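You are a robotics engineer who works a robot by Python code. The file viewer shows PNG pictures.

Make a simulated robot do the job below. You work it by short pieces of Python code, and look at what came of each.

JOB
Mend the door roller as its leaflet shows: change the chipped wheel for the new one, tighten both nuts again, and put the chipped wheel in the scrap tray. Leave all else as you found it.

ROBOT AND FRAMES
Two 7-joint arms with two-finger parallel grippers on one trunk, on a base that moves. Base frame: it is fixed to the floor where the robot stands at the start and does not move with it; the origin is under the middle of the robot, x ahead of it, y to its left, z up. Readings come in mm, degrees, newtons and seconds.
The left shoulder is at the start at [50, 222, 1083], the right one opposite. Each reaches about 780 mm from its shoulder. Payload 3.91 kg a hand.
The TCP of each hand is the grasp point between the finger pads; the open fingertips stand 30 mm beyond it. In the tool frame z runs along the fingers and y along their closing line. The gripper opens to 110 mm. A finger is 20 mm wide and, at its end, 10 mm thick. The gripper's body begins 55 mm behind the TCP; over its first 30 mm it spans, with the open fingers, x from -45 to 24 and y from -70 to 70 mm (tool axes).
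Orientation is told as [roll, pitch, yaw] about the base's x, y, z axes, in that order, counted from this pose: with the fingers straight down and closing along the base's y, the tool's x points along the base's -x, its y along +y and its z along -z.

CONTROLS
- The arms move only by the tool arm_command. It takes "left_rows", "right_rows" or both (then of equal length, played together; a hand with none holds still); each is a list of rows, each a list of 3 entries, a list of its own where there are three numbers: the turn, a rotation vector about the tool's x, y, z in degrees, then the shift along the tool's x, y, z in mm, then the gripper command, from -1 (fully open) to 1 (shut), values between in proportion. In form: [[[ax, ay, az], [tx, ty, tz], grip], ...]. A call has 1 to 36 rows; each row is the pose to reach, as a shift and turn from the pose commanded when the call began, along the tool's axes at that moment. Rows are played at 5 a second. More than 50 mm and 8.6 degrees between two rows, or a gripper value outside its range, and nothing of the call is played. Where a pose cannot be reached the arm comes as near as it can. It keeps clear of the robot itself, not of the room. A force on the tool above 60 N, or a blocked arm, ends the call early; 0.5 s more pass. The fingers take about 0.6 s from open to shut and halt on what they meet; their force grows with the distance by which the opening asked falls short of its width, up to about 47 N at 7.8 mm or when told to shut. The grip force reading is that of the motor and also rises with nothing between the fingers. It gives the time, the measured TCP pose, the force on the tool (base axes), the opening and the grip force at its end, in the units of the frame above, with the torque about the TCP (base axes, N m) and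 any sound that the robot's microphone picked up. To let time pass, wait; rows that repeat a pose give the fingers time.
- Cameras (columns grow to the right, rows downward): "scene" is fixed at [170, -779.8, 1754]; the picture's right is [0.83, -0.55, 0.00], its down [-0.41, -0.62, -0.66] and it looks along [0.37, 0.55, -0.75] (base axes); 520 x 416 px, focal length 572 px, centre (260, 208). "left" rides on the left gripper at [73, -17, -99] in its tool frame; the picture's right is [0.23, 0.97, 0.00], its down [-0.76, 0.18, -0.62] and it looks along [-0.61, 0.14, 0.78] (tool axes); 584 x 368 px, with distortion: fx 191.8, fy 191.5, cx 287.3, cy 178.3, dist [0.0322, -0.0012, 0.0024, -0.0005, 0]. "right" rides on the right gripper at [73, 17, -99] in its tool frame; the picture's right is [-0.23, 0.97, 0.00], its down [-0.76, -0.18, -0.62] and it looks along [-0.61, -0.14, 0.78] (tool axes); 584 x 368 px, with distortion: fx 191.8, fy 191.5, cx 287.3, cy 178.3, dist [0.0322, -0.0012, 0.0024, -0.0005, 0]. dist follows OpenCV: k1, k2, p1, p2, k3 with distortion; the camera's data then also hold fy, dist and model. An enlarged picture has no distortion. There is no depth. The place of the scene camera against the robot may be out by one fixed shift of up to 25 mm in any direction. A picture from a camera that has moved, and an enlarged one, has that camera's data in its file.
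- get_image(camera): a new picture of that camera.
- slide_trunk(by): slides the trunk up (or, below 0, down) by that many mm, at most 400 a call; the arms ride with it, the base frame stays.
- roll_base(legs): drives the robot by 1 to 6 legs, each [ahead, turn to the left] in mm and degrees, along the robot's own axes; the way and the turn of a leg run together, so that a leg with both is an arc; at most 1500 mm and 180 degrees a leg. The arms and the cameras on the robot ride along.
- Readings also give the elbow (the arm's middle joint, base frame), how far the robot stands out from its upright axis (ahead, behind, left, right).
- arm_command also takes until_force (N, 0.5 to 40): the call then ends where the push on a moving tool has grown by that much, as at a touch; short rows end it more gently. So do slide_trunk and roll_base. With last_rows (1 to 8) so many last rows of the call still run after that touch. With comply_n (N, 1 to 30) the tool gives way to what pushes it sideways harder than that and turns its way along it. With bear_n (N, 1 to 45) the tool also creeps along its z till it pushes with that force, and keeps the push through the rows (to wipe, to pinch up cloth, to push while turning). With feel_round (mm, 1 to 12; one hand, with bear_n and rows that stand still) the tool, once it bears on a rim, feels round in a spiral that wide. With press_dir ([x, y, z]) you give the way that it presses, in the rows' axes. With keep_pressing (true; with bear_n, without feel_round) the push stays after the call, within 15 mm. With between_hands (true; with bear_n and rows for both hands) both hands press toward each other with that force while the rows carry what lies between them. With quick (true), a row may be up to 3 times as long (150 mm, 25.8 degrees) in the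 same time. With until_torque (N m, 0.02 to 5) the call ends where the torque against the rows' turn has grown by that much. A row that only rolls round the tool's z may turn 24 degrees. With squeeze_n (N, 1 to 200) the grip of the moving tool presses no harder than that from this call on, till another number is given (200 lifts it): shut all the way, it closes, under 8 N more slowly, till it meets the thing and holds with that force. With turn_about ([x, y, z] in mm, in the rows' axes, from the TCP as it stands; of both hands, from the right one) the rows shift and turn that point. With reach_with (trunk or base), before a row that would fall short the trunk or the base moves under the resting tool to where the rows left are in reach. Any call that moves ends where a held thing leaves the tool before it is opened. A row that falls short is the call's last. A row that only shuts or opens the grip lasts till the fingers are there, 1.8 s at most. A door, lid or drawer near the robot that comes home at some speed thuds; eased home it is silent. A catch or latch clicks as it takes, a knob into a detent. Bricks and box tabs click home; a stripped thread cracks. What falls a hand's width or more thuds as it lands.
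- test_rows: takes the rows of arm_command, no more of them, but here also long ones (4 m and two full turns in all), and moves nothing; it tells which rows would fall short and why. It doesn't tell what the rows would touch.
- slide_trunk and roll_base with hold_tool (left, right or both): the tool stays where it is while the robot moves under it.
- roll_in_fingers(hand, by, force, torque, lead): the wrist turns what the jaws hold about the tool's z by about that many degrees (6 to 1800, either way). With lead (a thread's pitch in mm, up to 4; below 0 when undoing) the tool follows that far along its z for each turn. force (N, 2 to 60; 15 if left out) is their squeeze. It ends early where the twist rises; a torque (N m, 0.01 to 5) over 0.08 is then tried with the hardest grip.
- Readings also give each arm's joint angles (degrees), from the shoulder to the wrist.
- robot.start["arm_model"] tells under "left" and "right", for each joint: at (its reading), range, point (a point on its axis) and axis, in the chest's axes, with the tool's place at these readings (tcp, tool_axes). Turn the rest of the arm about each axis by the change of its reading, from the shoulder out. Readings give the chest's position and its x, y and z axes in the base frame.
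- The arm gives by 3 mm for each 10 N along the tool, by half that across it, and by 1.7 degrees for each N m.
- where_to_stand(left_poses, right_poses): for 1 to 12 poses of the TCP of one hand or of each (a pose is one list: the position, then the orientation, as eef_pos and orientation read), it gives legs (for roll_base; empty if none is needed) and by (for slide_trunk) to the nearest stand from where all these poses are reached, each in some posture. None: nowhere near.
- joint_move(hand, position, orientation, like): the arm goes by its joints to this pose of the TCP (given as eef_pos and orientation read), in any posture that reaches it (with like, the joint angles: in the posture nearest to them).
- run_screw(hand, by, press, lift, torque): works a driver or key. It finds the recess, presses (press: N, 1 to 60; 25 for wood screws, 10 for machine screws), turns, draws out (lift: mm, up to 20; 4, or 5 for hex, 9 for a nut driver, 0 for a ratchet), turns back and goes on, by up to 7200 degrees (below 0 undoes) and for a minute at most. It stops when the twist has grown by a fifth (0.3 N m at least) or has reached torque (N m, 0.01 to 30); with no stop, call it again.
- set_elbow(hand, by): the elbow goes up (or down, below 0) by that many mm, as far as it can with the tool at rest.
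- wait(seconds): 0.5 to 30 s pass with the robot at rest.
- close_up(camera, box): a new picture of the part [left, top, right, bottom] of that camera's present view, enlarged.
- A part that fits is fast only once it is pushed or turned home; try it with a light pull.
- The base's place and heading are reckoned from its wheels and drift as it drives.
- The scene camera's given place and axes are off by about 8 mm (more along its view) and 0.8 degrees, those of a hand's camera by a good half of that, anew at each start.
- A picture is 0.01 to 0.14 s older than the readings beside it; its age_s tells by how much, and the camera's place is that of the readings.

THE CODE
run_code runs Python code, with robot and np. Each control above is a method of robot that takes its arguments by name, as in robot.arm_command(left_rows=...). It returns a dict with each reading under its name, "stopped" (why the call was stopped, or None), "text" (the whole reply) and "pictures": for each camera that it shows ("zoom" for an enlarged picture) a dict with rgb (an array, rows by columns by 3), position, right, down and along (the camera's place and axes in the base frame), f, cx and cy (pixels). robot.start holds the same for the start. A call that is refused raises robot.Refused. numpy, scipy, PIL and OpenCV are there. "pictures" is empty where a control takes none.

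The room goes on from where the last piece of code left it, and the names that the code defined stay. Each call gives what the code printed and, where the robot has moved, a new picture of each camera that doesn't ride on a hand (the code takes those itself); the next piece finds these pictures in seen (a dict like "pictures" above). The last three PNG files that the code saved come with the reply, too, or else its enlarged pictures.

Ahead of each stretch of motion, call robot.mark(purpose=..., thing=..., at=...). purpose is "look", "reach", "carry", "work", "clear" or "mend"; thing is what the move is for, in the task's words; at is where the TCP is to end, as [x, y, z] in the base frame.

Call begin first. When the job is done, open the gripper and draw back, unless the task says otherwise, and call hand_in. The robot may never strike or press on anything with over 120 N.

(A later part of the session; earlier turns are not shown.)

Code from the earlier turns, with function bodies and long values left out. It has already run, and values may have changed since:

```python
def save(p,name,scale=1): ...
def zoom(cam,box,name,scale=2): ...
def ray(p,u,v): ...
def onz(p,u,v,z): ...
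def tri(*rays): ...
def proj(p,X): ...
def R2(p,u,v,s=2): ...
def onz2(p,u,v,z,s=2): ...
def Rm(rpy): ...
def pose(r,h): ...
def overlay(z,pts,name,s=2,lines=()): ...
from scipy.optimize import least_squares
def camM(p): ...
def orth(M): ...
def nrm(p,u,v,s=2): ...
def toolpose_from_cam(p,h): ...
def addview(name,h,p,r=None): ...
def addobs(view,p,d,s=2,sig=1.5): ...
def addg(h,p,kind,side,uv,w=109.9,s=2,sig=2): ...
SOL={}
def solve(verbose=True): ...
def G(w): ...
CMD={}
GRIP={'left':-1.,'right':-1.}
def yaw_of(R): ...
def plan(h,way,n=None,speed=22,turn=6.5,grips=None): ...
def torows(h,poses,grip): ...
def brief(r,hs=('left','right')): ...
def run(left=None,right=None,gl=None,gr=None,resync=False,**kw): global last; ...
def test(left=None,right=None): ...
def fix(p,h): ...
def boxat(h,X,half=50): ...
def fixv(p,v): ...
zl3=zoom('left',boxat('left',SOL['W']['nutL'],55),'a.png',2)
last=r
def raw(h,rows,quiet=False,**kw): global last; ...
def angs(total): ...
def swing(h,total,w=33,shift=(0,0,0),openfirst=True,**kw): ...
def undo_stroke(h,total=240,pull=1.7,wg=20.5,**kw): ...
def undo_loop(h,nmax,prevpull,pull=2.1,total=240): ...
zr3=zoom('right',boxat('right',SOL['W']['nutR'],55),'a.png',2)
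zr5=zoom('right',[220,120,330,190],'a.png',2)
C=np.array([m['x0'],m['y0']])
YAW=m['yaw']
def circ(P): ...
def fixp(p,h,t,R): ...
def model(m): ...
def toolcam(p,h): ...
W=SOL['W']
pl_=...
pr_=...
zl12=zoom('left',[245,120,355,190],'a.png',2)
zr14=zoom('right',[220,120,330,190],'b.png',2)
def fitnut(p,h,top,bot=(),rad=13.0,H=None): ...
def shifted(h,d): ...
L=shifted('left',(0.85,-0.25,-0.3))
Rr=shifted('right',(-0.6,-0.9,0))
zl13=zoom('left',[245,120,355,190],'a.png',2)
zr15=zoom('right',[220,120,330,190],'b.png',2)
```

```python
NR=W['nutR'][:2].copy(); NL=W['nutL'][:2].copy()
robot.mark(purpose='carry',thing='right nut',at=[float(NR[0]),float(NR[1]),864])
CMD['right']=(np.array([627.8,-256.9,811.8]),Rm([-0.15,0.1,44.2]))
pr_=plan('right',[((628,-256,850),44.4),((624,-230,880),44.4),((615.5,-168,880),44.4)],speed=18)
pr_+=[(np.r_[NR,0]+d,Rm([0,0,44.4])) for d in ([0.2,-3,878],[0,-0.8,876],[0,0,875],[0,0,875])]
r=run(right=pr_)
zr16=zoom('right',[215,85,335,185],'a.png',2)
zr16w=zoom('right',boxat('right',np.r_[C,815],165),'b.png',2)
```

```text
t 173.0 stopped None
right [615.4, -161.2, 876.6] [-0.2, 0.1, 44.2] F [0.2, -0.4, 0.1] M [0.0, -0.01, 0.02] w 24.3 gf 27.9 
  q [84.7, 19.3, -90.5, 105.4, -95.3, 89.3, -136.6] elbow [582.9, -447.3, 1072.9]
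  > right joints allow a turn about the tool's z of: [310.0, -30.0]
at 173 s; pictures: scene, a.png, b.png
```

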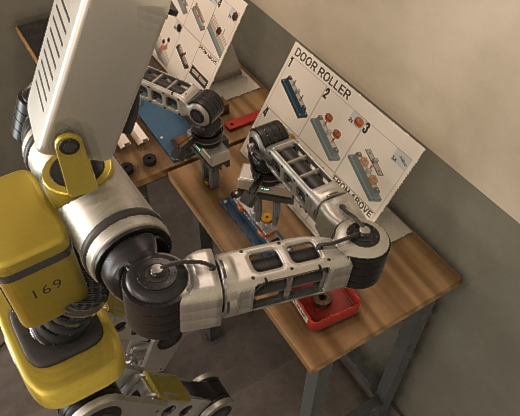

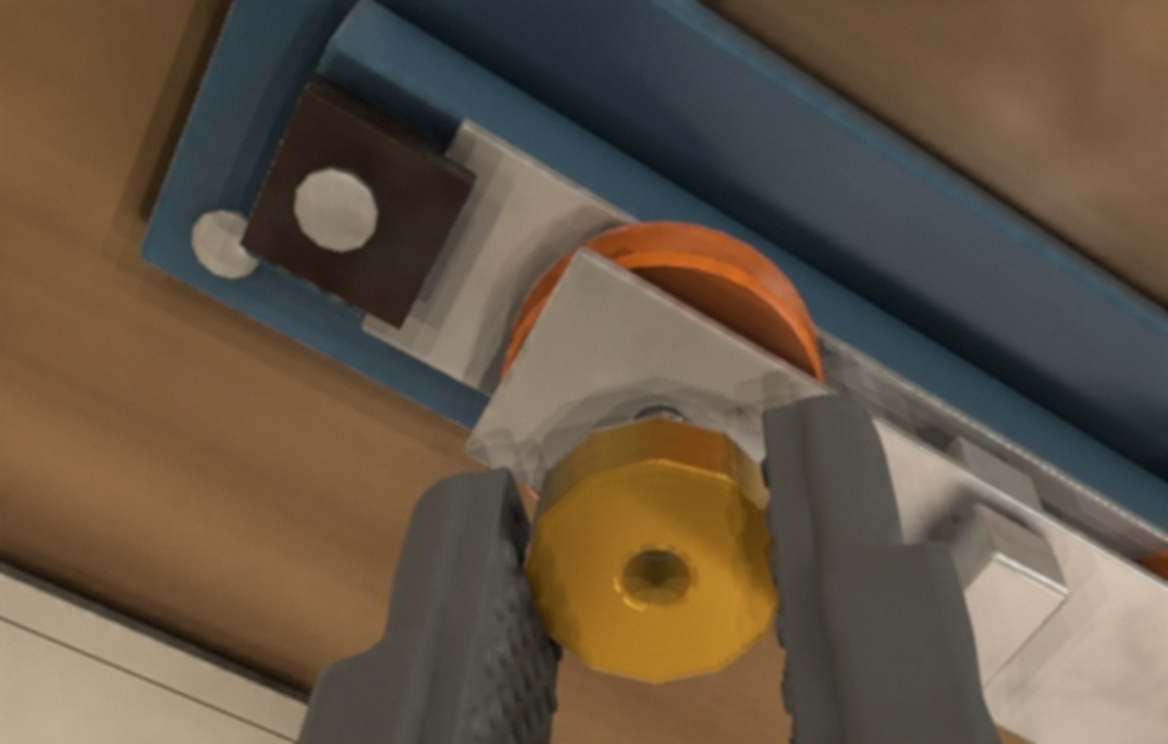

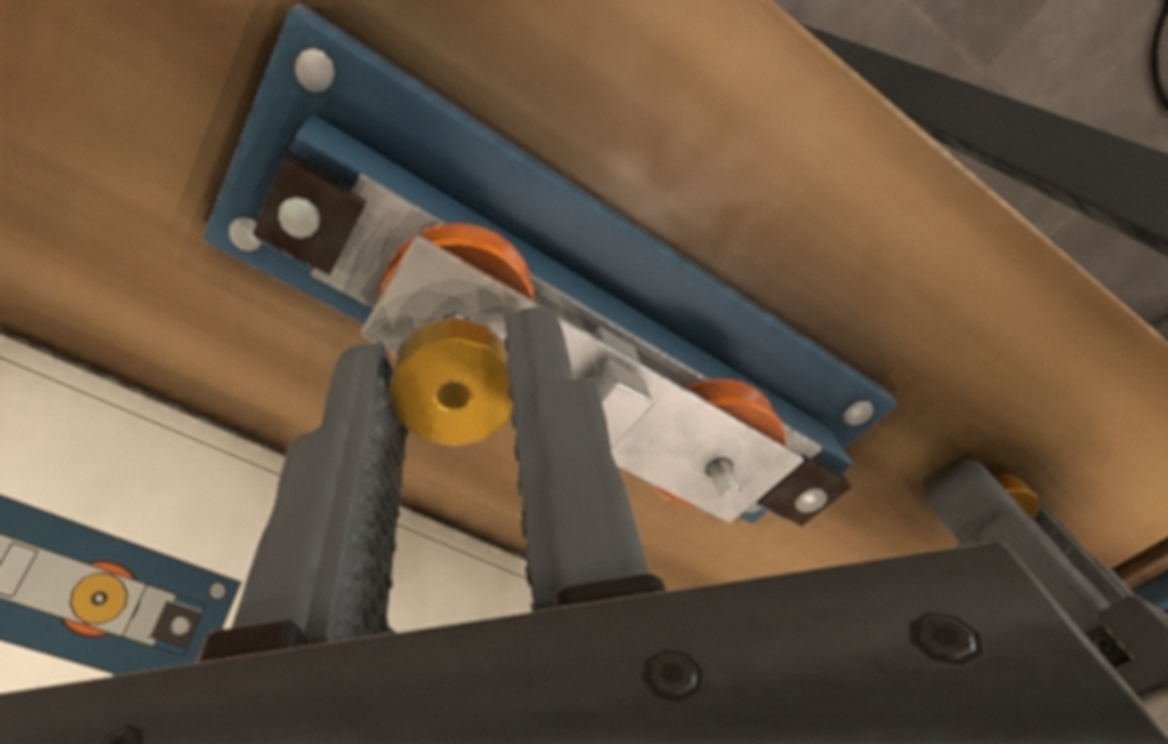

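```python
addview('r16','right',zr16,last)
addobs('r16',zr16,{'clampR':(336,209),'lowplateFR':(465,120),'lowplateBR':(361,328),'baseBR':(139,256),'screwBR':(226,244)},sig=2.5)
addobs('r16',zr16w,{'screwFR':(314,70),'screwFL':(859,412),'clampL':(811,500),'baseFL':(897,403),'clampR':(298,218)})
solve(False); W=SOL['W']
h,t,R=SOL['vs']['r16']; print('tool',t,'cmd',CMD['right'][0],'tip in tool',R.T@(W['tipR']-t),W['tipR'])
print('nut in tool',fitnut(zr15,'right',[(596,585),(686,605),(778,587),(692,285),(789,309),(588,309)],[(692,221),(595,244),(785,245),(529,301)]))
```

```text
tool [ 615.18 -160.86  876.78] cmd [ 615.08 -160.77  875.  ] tip in tool [-0.12  0.18 38.67] [ 615.12 -160.79  838.12]
nut in tool (array([ 0.3 ,  0.11, 18.95, 14.56,  8.88]), 1.03)
at 173 s; pictures: none, as the robot has not moved
```

```python
CMD['right']=(t.copy(),CMD['right'][1])
rows=[[[0,0,0],(-0.3,0.05,d),GRIP['right']] for d in (2,4,6,8,10,11.5,13,14.5,16,17.5)]
r=raw('right',rows,until_force=4)
zr17=zoom('right',[215,85,335,185],'a.png',2)
zr17w=zoom('right',boxat('right',np.r_[C,815],165),'b.png',2)
```

```text
t 175.3 stopped stopped in row 9 (right hand): the force on the tool changed by as much as was asked; the commanded pose now lies on the row's line, as far along as the tool got
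right [614.6, -160.2, 864.6] [-0.2, 0.2, 44.2] F [-0.8, -0.1, 0.5] M [-0.05, 0.0, 0.03] w 24.3 gf 27.8 
  q [83.6, 19.1, -91.5, 105.0, -96.7, 88.3, -136.8] elbow [581.5, -447.2, 1066.3]
  > right joints allow a turn about the tool's z of: [310.0, -30.0]
  > stopped in row 9 (right hand): the force on the tool changed by as much as was asked; the commanded pose now lies on the row's line, as far along as the tool got
at 175 s; pictures: scene, a.png, b.png
```

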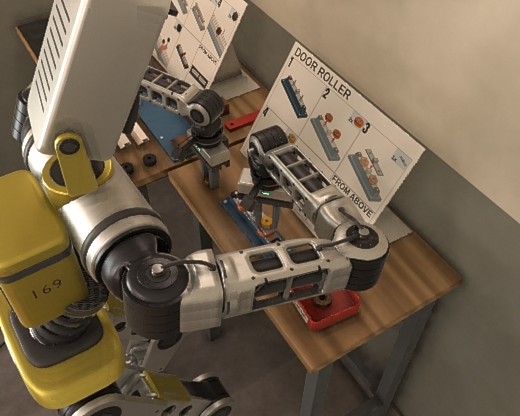

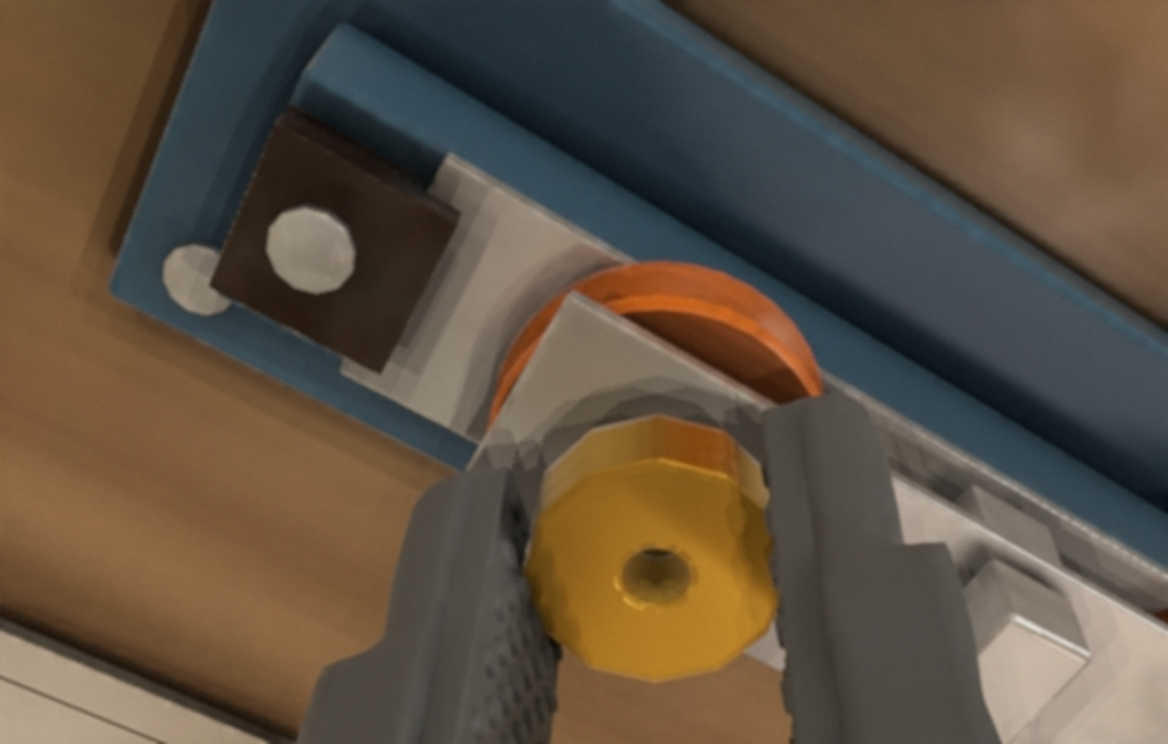

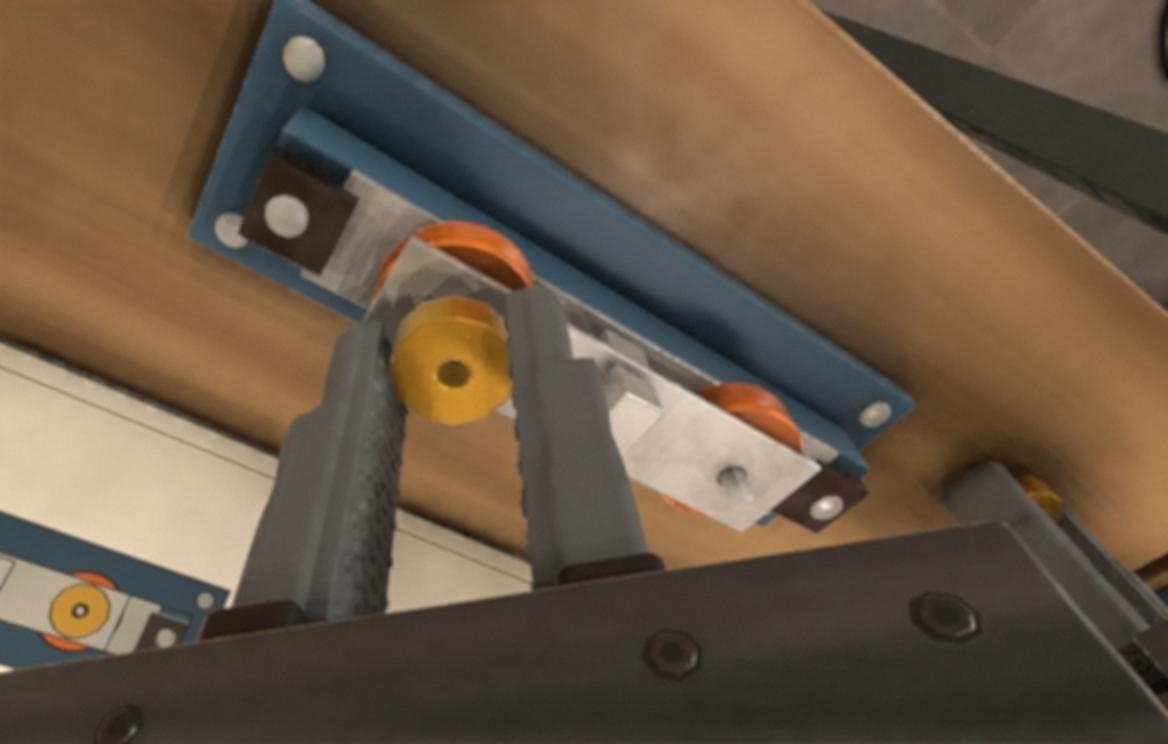

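```python
addview('r17','right',zr17,last)
addobs('r17',zr17,{'clampR':(311,250),'lowplateFR':(448,152),'lowplateBR':(340,373),'baseBR':(109,291)},sig=2.5)
addobs('r17',zr17w,{'screwFR':(304,59),'screwFL':(875,414),'clampL':(827,506),'baseFL':(915,405),'clampR':(287,216)})
solve(False); W=SOL['W']
h,t,R=SOL['vs']['r17']; print('tool',t,'tip in tool',R.T@(W['tipR']-t),'nut top',tri(R2(fixv(zr17,'r17'),656,576),(W['nutR'],np.array([0,0,1.]))),'seat',W['nutR'][2])
robot.mark(purpose='work',thing='right nut',at=[float(NR[0]),float(NR[1]),860])
def do_stroke(h,total=240,push=1.6,wg=20.5,shut=True,off=(0,0),**kw):
    s=(off[0],off[1],push)
    rows=([[[0,0,0],(off[0],off[1],0),G(wg)]] if shut else [])+[[[0,0,0],s,G(wg)]]+[[[0,0,a],s,G(wg)] for a in angs(total)]
    return raw(h,rows,**kw)
r=do_stroke('right',wg=19.5,shut=False,until_torque=0.25)
zr18=zoom('right',[215,115,335,190],'a.png',2)
zr18w=zoom('right',boxat('right',np.r_[C,815],185),'b.png',2)
```

```text
tool [ 615.02 -160.62  864.88] tip in tool [ 0.02 -0.08 26.68] nut top (array([ 615.07, -160.73,  845.04]), [0.022810730042368735, 0.022810730042383803]) seat 840.7494842176703
t 178.1 stopped None
right [615.7, -160.9, 864.1] [-0.2, -0.2, 164.5] F [-2.2, 1.5, 1.8] M [-0.03, -0.02, 0.06] w 24.3 gf 28.0 
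  q [71.9, 18.5, -78.9, 105.0, -105.2, 98.9, 100.6] elbow [573.8, -441.9, 1011.8]
  > right joints allow a turn about the tool's z of: [70.0, -270.0]
at 178 s; pictures: scene, a.png, b.png
```

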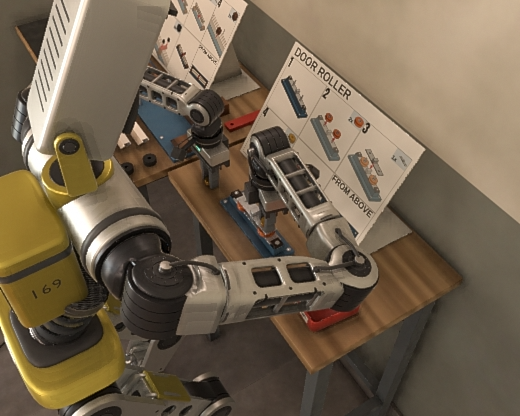

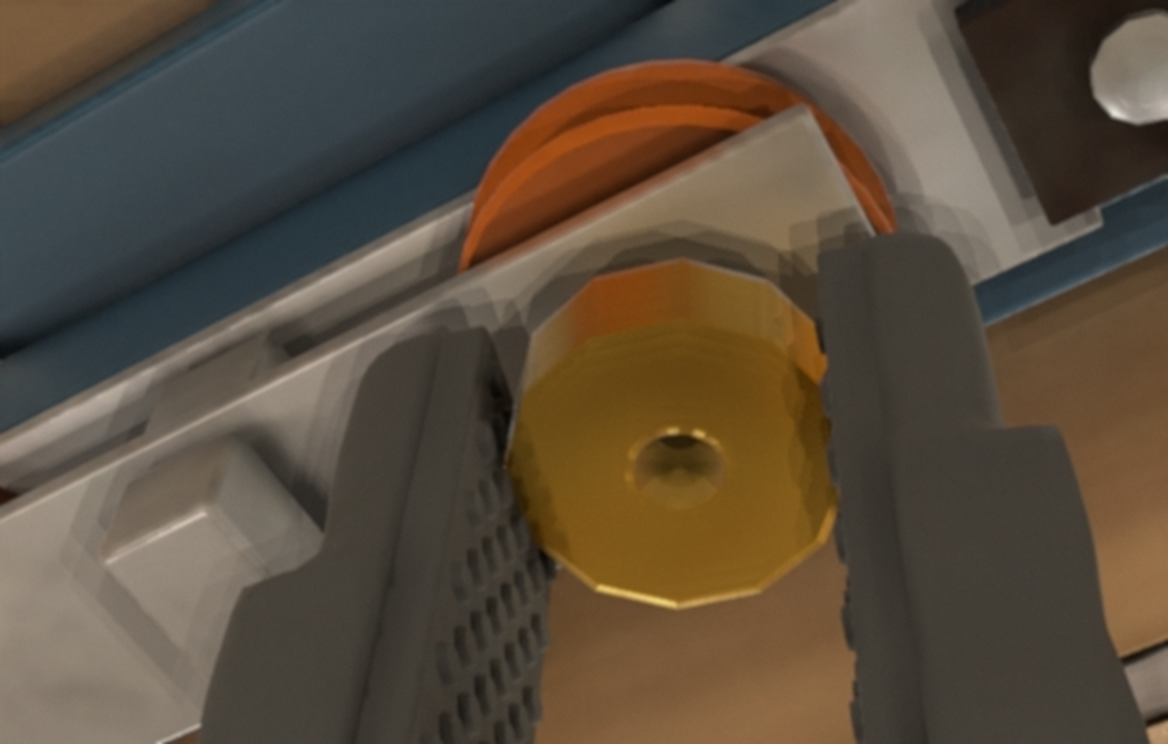

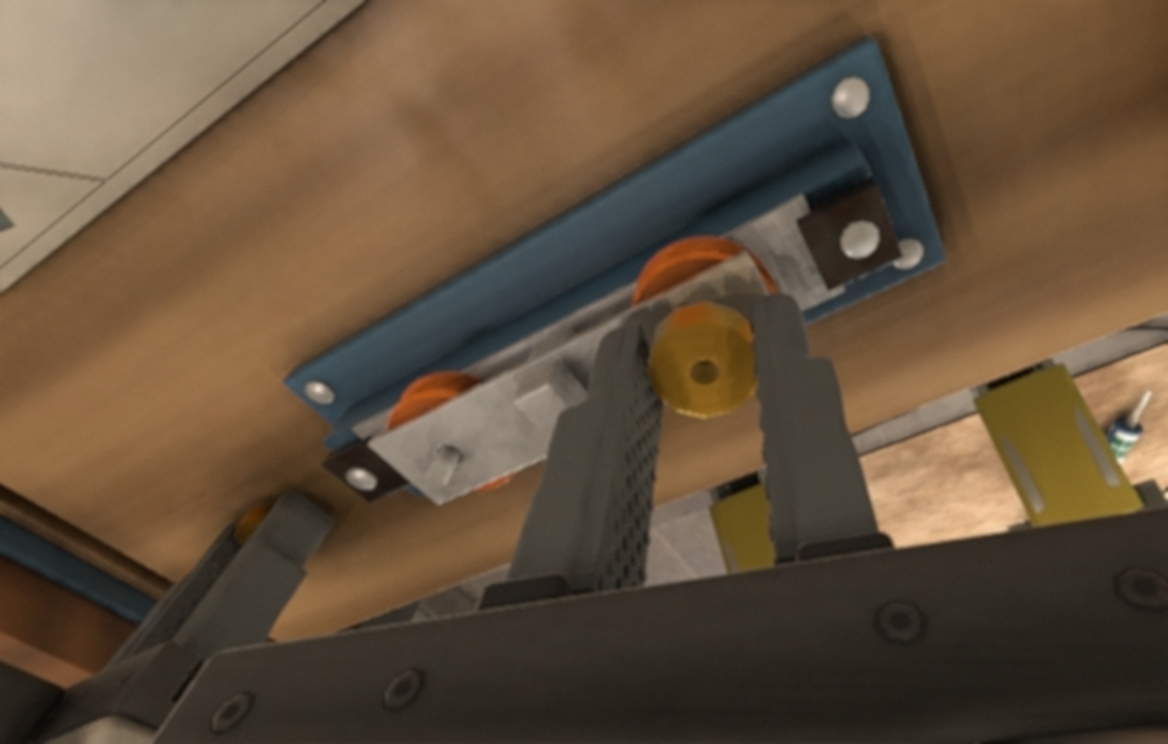

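```python
addview('r18','right',zr18,last)
addobs('r18',zr18,{'lowplateFR':(1102,225),'clampR':(1147,68)},sig=3)
addobs('r18',zr18w,{'screwBR':(850,97),'screwBL':(319,391),'clampL':(361,479),'baseBL':(284,381),'clampR':(859,239),'baseFR':(944,260),'lowplateBR':(804,194)})
solve(False); W=SOL['W']
h,t,R=SOL['vs']['r18']; print('tool',t,'tip in tool',R.T@(W['tipR']-t),'nut top',tri(R2(fixv(zr18,'r18'),678,469),(W['nutR'],np.array([0,0,1.]))),'seat',W['nutR'][2])
```

```text
tool [ 615.3  -160.88  864.34] tip in tool [-0.12 -0.02 26.19] nut top (array([ 615.13, -160.74,  844.29]), [0.05169243446139889, 0.0516924344613879]) seat 840.7086504959553
at 178 s; pictures: none, as the robot has not moved
```

```python
def do_loop(h,n,prevpush,push=1.0,total=240):
    for i in range(n):
        r=swing(h,-total,shift=(0,0,-(prevpush-total/360)),quiet=True)
        if r['stopped']: brief(r,[h]); return False
        r=do_stroke(h,total,push,quiet=True,until_torque=0.25); prevpush=push
        F=r[h+'_contact_force']; print(r['time_s'],r[h+'_eef_pos'],r[h+'_orientation'],'F',F,'M',r[h+'_moment'],r[h+'_gripper_width'],r[h+'_elbow'][2],r['stopped'], [l for l in r['text'].split('\n') if 'sound' in l or 'hear' in l])
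        if r['stopped'] or np.hypot(F[0],F[1])>12 or abs(F[2])>9: return False
    return True
print(do_loop('right',4,1.6))
zr19=zoom('right',[215,115,335,190],'a.png',2)
zr19w=zoom('right',boxat('right',np.r_[C,815],185),'b.png',2)
```

```text
184.4 [614.3, -161.1, 862.7] [-0.1, -0.3, 164.5] F [-4.4, 0.0, 0.1] M [0.04, 0.0, 0.02] 24.5 1013.0 None []
190.8 [613.9, -161.0, 862.3] [0.1, 0.1, 164.5] F [-3.4, 0.3, 0.1] M [0.0, 0.05, 0.04] 24.3 1014.8 None []
197.2 [614.2, -160.8, 861.0] [0.0, -0.4, 164.2] F [-4.0, 0.6, 3.0] M [0.01, 0.03, 0.06] 24.4 1013.1 None []
203.9 [613.8, -161.2, 861.4] [-0.2, -0.3, 164.4] F [-2.1, 1.6, 3.1] M [-0.03, 0.01, -0.01] 24.2 1011.7 None []
True
at 204 s; pictures: scene, a.png, b.png
```

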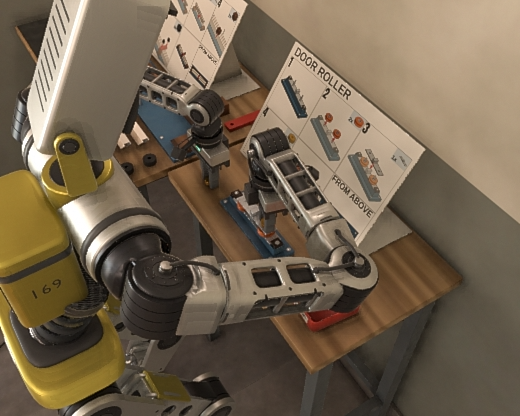

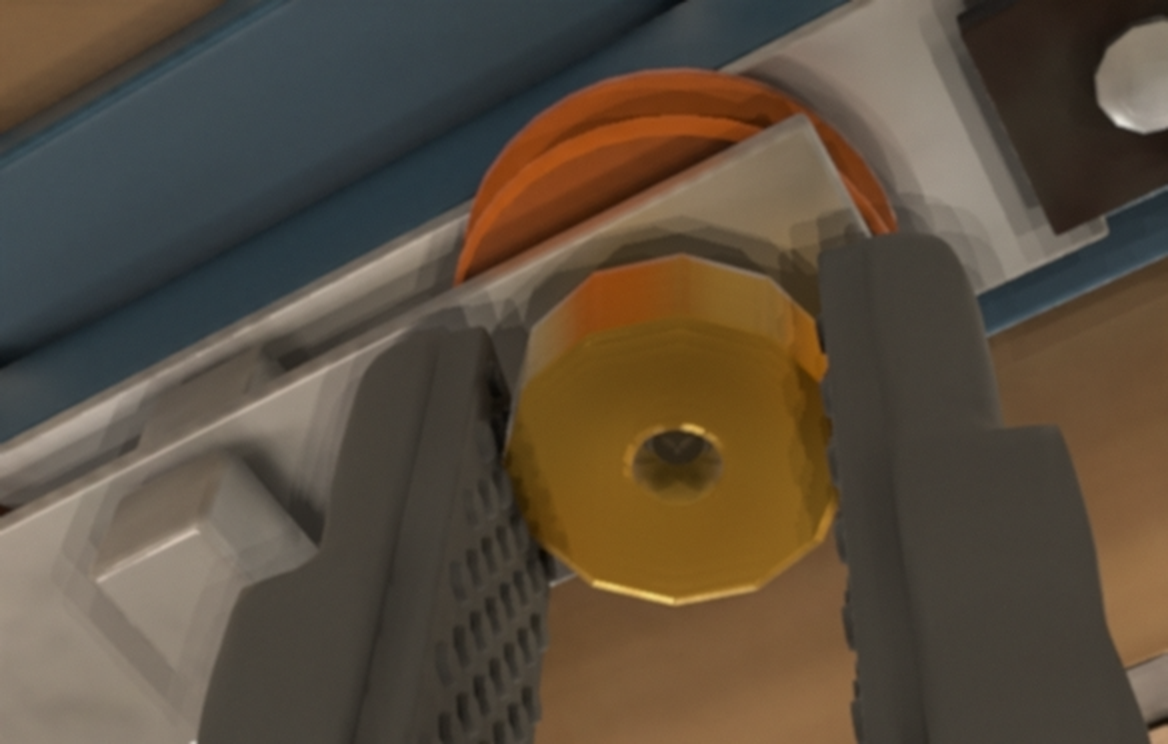

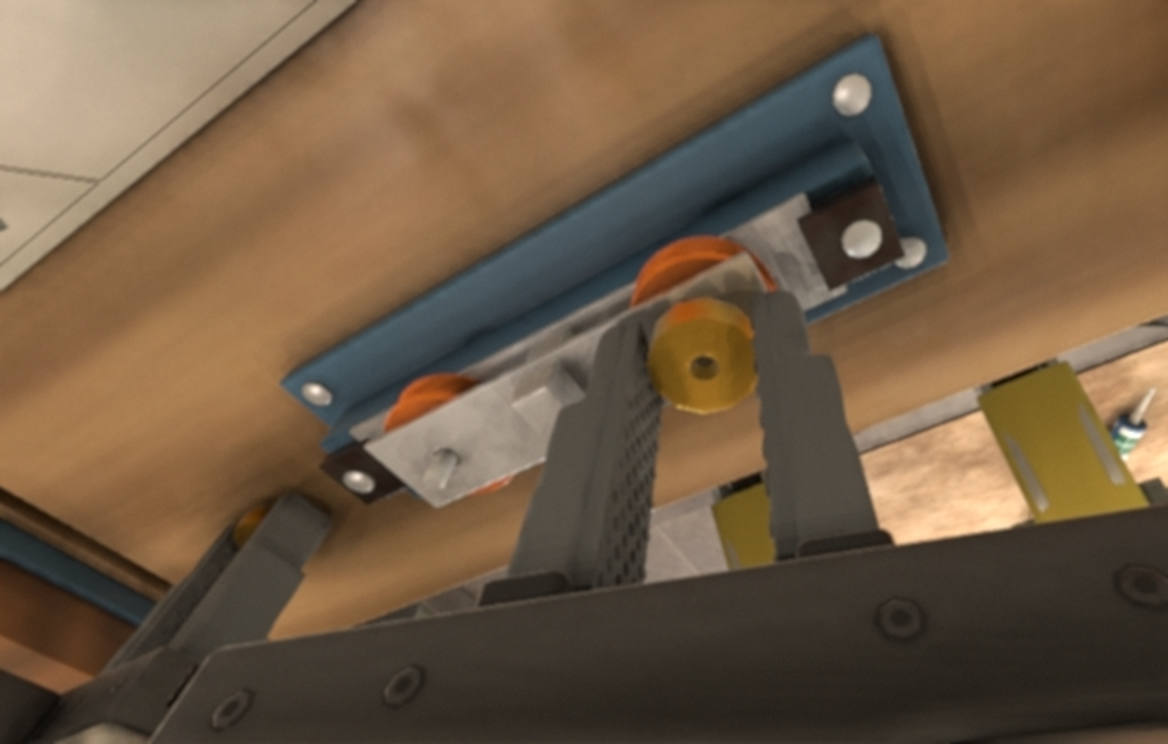

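```python
addview('r19','right',zr19,last)
addobs('r19',zr19,{'lowplateFR':(1109,233),'clampR':(1152,76)},sig=3)
addobs('r19',zr19w,{'screwBR':(852,94),'screwBL':(316,393),'clampL':(358,482),'baseBL':(280,383),'clampR':(861,238),'baseFR':(948,260),'lowplateBR':(806,194)})
solve(False); W=SOL['W']
h,t,R=SOL['vs']['r19']; nt=tri(R2(fixv(zr19,'r19'),677,464),(W['nutR'],np.array([0,0,1.]))); print('tool',t,'tip in tool',R.T@(W['tipR']-t),'nut top',nt,'seat',W['nutR'][2])
d=CMD['right'][1].T@np.array([-0.3,0,0.5])
r=swing('right',-120,shift=tuple(d),quiet=True)
r=robot.roll_in_fingers(hand='right',by=630,force=15,torque=0.35,lead=1.0); last=r; brief(r,['right'])
CMD['right']=pose(r,'right'); GRIP['right']=G(r['right_gripper_width'])
zr20=zoom('right',[215,115,335,190],'a.png',2)
zr20w=zoom('right',boxat('right',np.r_[C,815],185),'b.png',2)
```

```text
tool [ 614.77 -160.88  861.35] tip in tool [ 0.36 -0.05 23.14] nut top (array([ 615.09, -160.79,  841.31]), [0.011657598752323957, 0.011657598752387012]) seat 840.7584695410385
t 252.0 stopped the twist at the wrist rose to the torque asked for
right [613.7, -160.6, 858.6] [0.0, 0.6, -166.3] F [-0.2, -0.3, -0.4] M [0.01, 0.02, 0.02] w 39.0 gf 0.0 
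  q [73.7, 18.9, -81.8, 105.4, -104.7, 96.5, 72.3] elbow [574.3, -448.8, 1022.2]
  > left_mean force: [-0.02, -0.06, 0.02]
  > right_mean force: [0.13, -0.07, 0.1]
  > fingers rolled: 444.0
  > strokes: 6
  > stopped: the twist at the wrist rose to the torque asked for
at 252 s; pictures: scene, a.png, b.png
```

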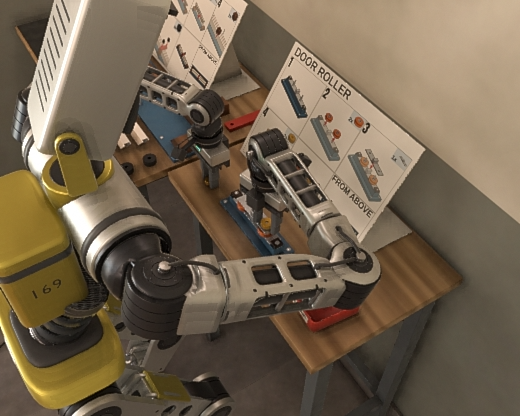

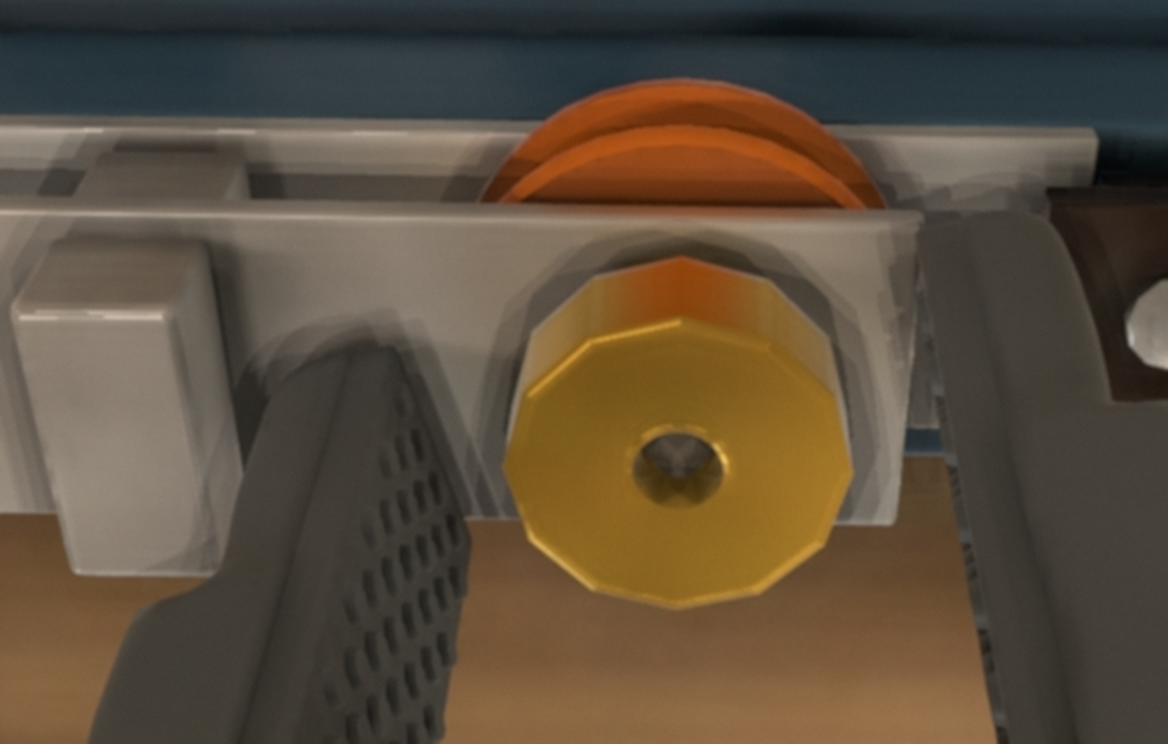

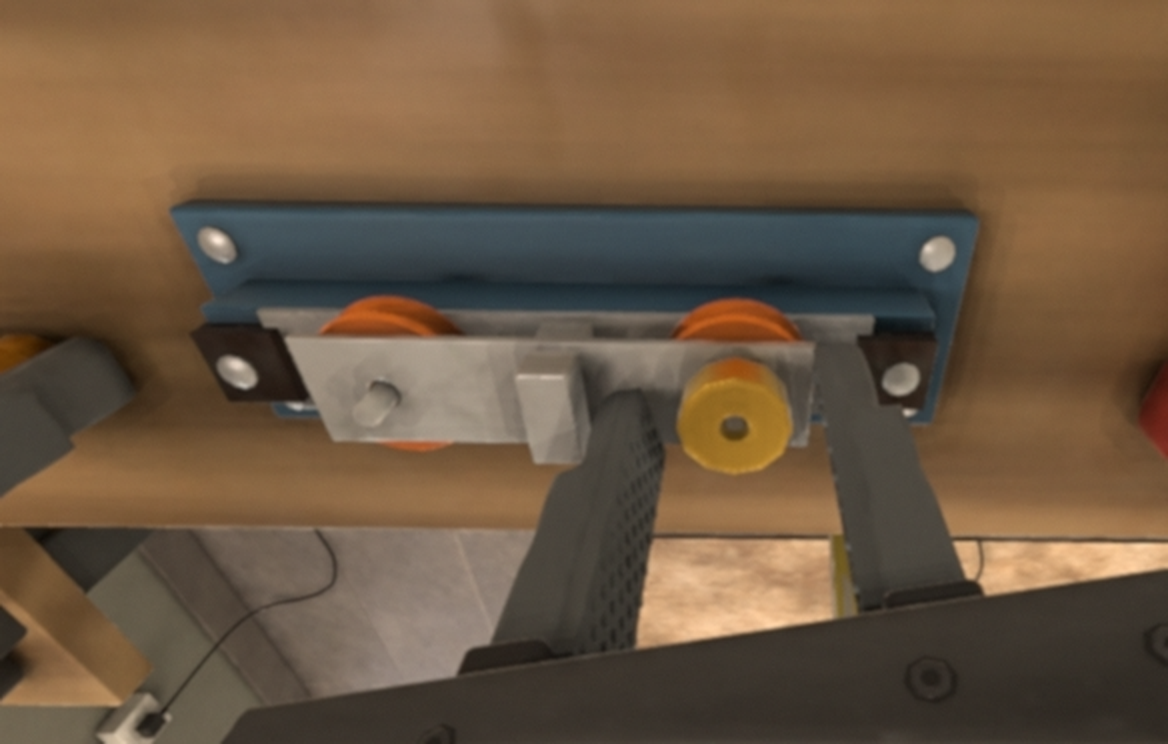

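```python
print(r['text'][-400:])
addview('r20','right',zr20,last)
addobs('r20',zr20,{'lowplateBR':(1097,133)},sig=3)
addobs('r20',zr20w,{'screwBR':(937,253),'screwBL':(217,244),'clampL':(236,371),'baseBL':(171,210),'clampR':(900,379),'baseBR':(978,218),'baseFR':(934,424),'lowplateBR':(874,317),'lowplateBL':(257,311),'baseFL':(275,418)})
solve(False); W=SOL['W']
h,t,R=SOL['vs']['r20']; ax=(W['nutR'],np.array([0,0,1.]))
print('tool',t,'nut top',tri(R2(fixv(zr20,'r20'),678,467),ax),'stud tip',tri(R2(fixv(zr20,'r20'),679,452),ax),'seat',W['nutR'][2],W['tipR'][2])
print('before: nut',tri(R2(fixv(zr3,'r3'),588,367),ax),'tip',tri(R2(fixv(zr3,'r3'),588,351),ax))
q=fixv(zr20,'r20'); V=np.array([onz2(q,u,v,840.7) for u,v in [(502,467),(528,537),(592,591),(676,609),(760,594),(824,544),(854,472),(835,397),(770,341),(680,317),(590,337),(525,392)]])
c=V.mean(0); ang=np.degrees(np.arctan2(*(V-c)[:,1::-1].T)); print(c,'vertex angle',np.degrees(np.angle(np.exp(12j*np.radians(ang)).mean()))/12)
a=robot.close_up(camera='right',box=[262,138,306,166])['pictures']['zoom']; save(a,'a.png',2)
save(zr3,'b.png',2)
```

```text
.4, -104.7, 96.5, 72.3]
right_elbow: [574.3, -448.8, 1022.2]
trunk travel left (down, up): [-341.0, 141.0]
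robot x, y, heading: [240.1, -153.0, 1.5]
stands out: [475.0, 293.0, 514.0, 355.0]
chest position: [239.7, -153.9, 1099.3]
chest axes: [[0.9997, 0.0245, 0.0], [-0.0245, 0.9997, 0.0], [0.0, 0.0, 1.0]]
fingers rolled: 444.0
strokes: 6
stopped: the twist at the wrist rose to the torque asked for
tool [ 614.49 -160.95  859.5 ] nut top (array([ 615.09, -160.8 ,  840.06]), [0.021357844703947557, 0.02135784470386851]) stud tip (array([ 615.08, -160.82,  838.01]), [0.045242809311017054, 0.0452428093110078]) seat 840.7485757867976 838.2067342691578
before: nut (array([ 615.08, -160.79,  840.81]), [0.009165257334966306, 0.009165257334959044]) tip (array([ 615.09, -160.78,  838.83]), [0.0042331893874730285, 0.004233189387429113])
[ 615.18 -160.83  840.7 ] vertex angle -1.2045435885718432
at 252 s; pictures: a.png, b.png
```

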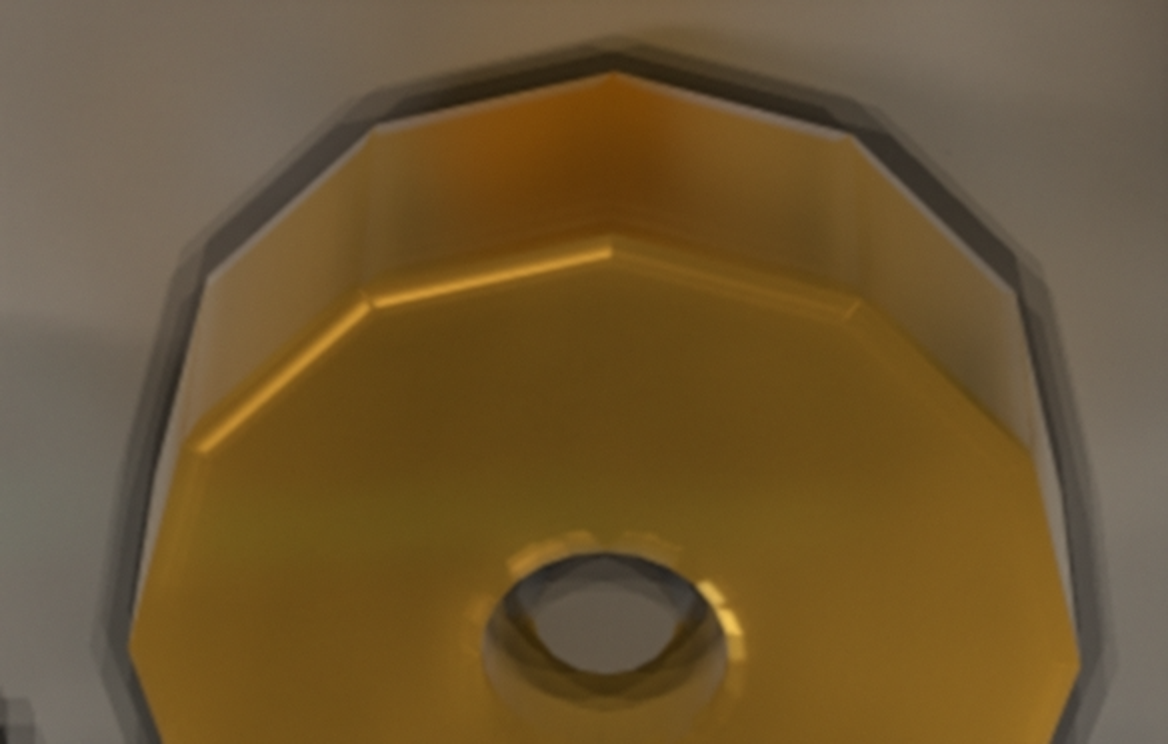

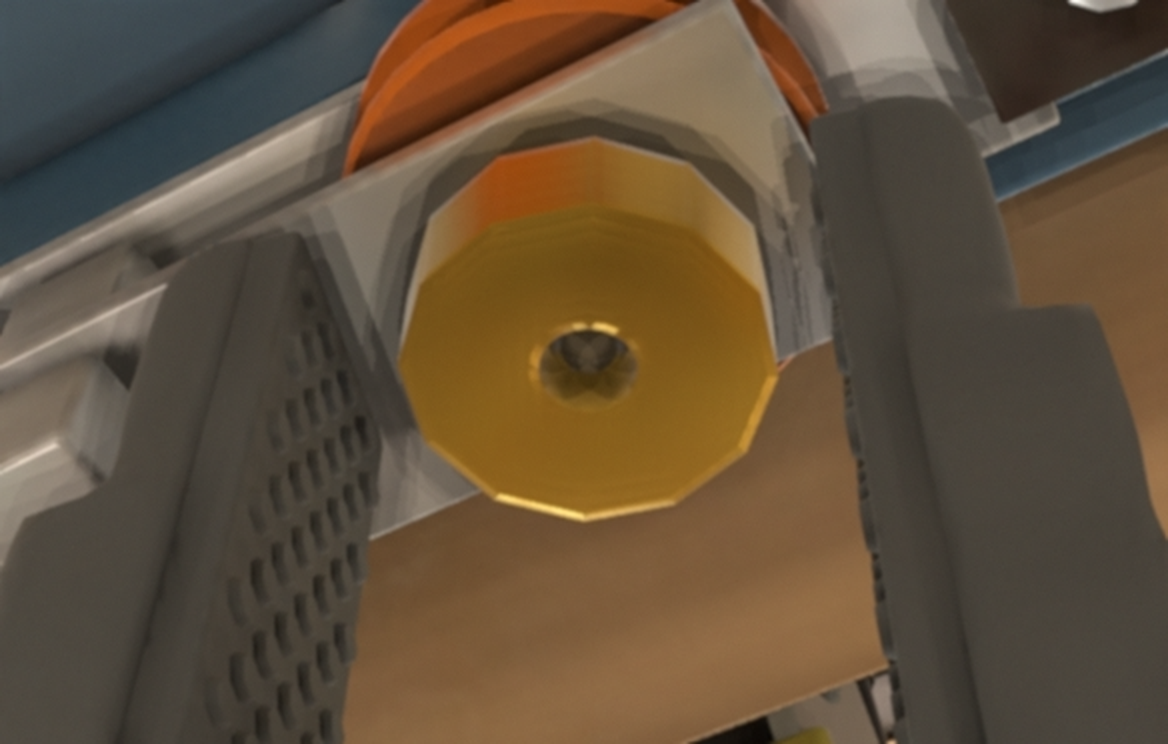

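```python
NL=W['nutL'][:2].copy()
robot.mark(purpose='carry',thing='left nut',at=[float(NL[0]),float(NL[1]),864])
CMD['right']=(t.copy(),CMD['right'][1])
pr_=plan('right',[((614.5,-161,890),-166),((595,-240,935),-166),((560,-340,960),-166)],speed=24)
CMD['left']=(np.array([599.8,55.8,812.4]),Rm([0,0.15,0.25]))
pl_=plan('left',[((600,55.5,848),3),((605,25,880),20),((615.3,-68,880),46)],speed=16)
pl_+=[(np.r_[NL,0]+d,Rm([0,0,47])) for d in ([-0.2,3,878],[0,0.8,876],[0,0,875],[0,0,875])]
print(len(pl_),len(pr_),[round(a[0][1]-b[0][1]) for a,b in zip(pl_,pr_+[pr_[-1]]*10)])
r=run(left=pl_,right=pr_,gr=[GRIP['right']]*4+list(np.linspace(GRIP['right'],-1,len(pr_)-4)))
zl14=zoom('left',[235,85,355,185],'a.png',2)
zl14w=zoom('left',boxat('left',np.r_[C+[0,15],815],175),'b.png',2)
```

```text
18 13 [217, 217, 217, 228, 242, 254, 263, 271, 277, 283, 284, 281, 275, 272, 266, 264, 263, 263]
t 255.8 stopped None
left [615.6, -76.6, 874.2] [0.0, -0.2, 46.9] F [1.0, 0.5, -1.2] M [0.02, -0.03, 0.01] w 24.4 gf 28.0 
  q [71.5, 27.9, -76.3, 111.2, 76.2, -100.3, 125.6] elbow [541.6, 199.9, 1016.9]
right [558.8, -338.1, 960.2] [0.1, -0.4, -165.8] F [0.1, -0.4, 0.4] M [0.0, 0.02, -0.02] w 109.7 gf 0.0 
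  q [81.9, 56.2, -69.2, 132.4, -83.4, 103.6, 63.5] elbow [481.3, -607.8, 1083.6]
  > left joints allow a turn about the tool's z of: [300.0, -50.0]
  > right joints allow a turn about the tool's z of: [110.0, -230.0]
at 256 s; pictures: scene, a.png, b.png
```

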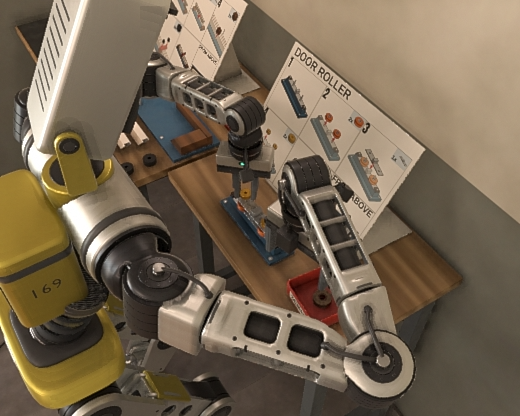

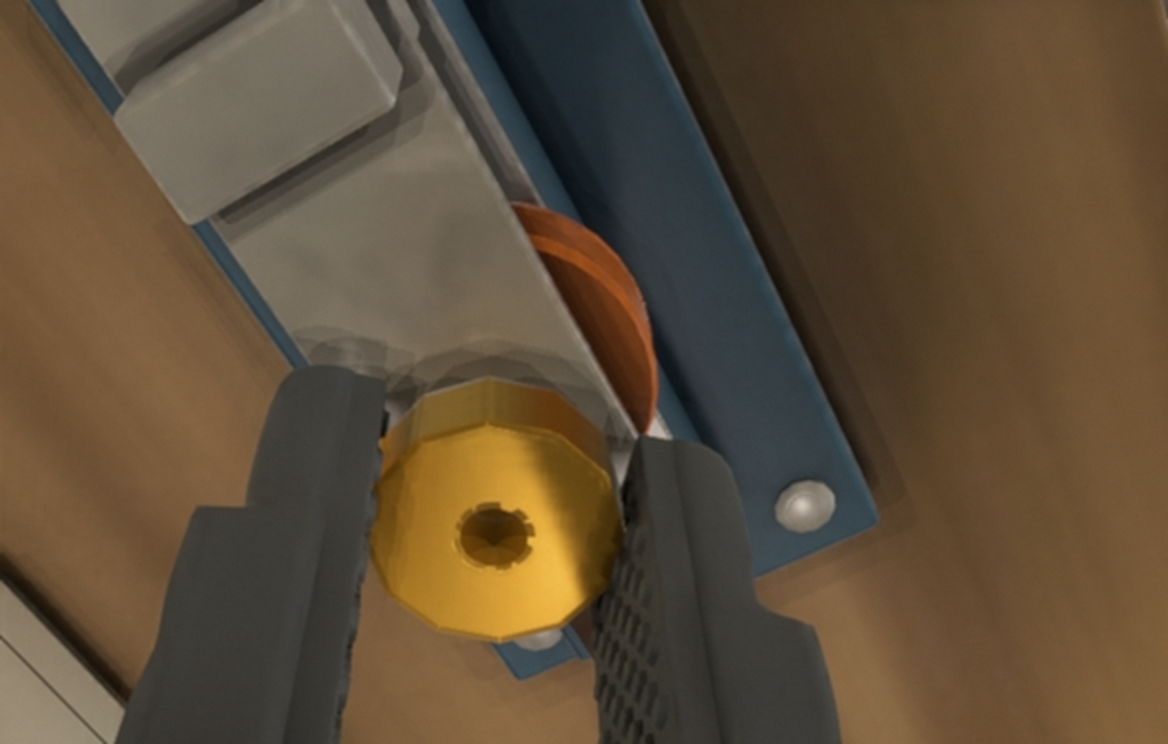

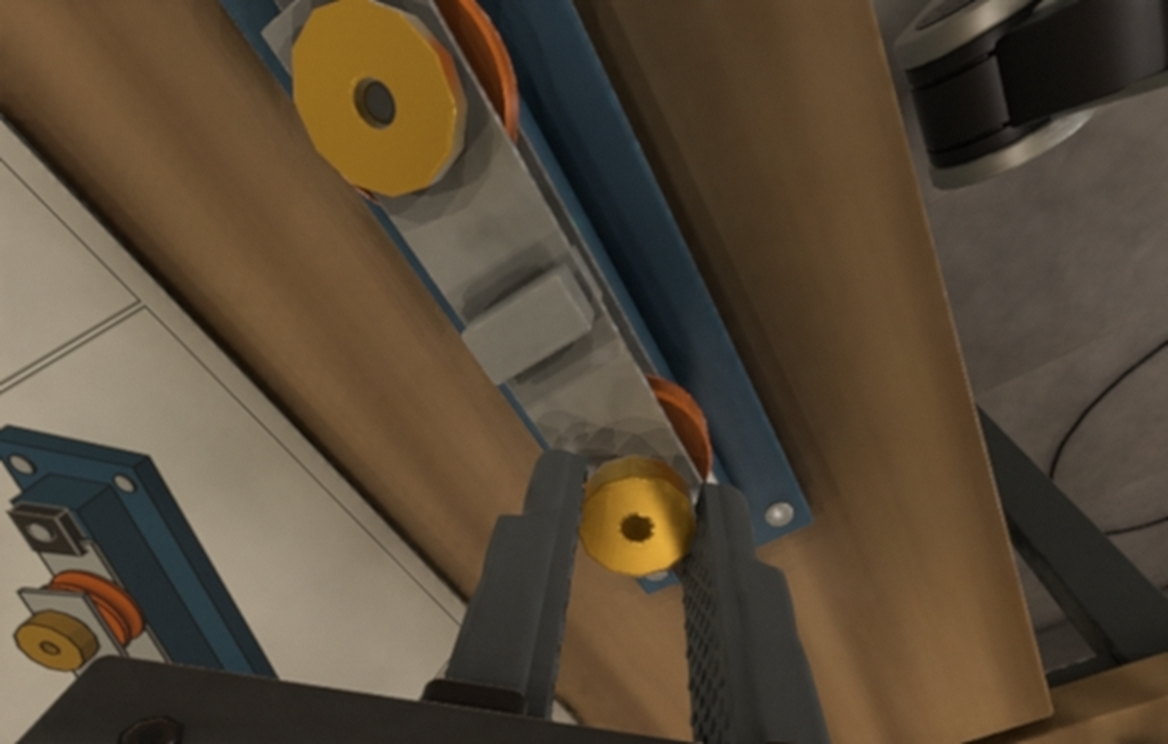

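```python
addview('l14','left',zl14,last)
addobs('l14',zl14,{'screwFL':(805,506),'baseFL':(879,519),'baseBL':(519,681)},sig=2.5)
addobs('l14',zl14,{'blockBR':(112,119),'blockBL':(190,226)},sig=4)
addobs('l14',zl14w,{'nutR':(374,102),'lowplateBR':(261,35),'screwFL':(779,514)})
solve(False); W=SOL['W']
h,t,R=SOL['vs']['l14']; print('tool',t,'cmd',CMD['left'][0],'tip in tool',R.T@(W['tipL']-t),W['tipL'])
print('nut in tool',fitnut(zl13,'left',[(249,478),(320,531),(412,548),(500,526),(396,226),(495,249),(297,252)],[(396,166),(303,192),(492,185),(559,244)]))
```

```text
tool [615.   -76.85 875.81] cmd [615.97 -76.69 875.  ] tip in tool [-0.75 -0.56 37.69] [615.99 -76.68 838.12]
nut in tool (array([ 1.  , -0.04, 19.25, 14.88,  8.88]), 0.88)
at 256 s; pictures: none, as the robot has not moved
```

```python
CMD['left']=(t.copy(),CMD['left'][1])
rows=[[[0,0,0],(-1.45,-0.3,d),GRIP['left']] for d in (1,2.5,4,6,8,10,11.5,13,14.5,16)]
r=raw('left',rows,until_force=4)
zl15=zoom('left',[235,85,355,185],'a.png',2)
zl15w=zoom('left',boxat('left',np.r_[C+[0,15],815],175),'b.png',2)
```

```text
t 258.0 stopped stopped in row 8 (left hand): the force on the tool changed by as much as was asked; the commanded pose now lies on the row's line, as far along as the tool got
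left [615.9, -76.2, 866.1] [0.0, -0.1, 46.9] F [-0.2, 0.2, -0.6] M [-0.03, -0.01, -0.02] w 24.4 gf 28.1 
  q [70.5, 28.1, -76.9, 110.8, 75.0, -99.3, 124.9] elbow [538.9, 199.4, 1011.2]
  > left joints allow a turn about the tool's z of: [300.0, -50.0]
  > stopped in row 8 (left hand): the force on the tool changed by as much as was asked; the commanded pose now lies on the row's line, as far along as the tool got
at 258 s; pictures: scene, a.png, b.png
```

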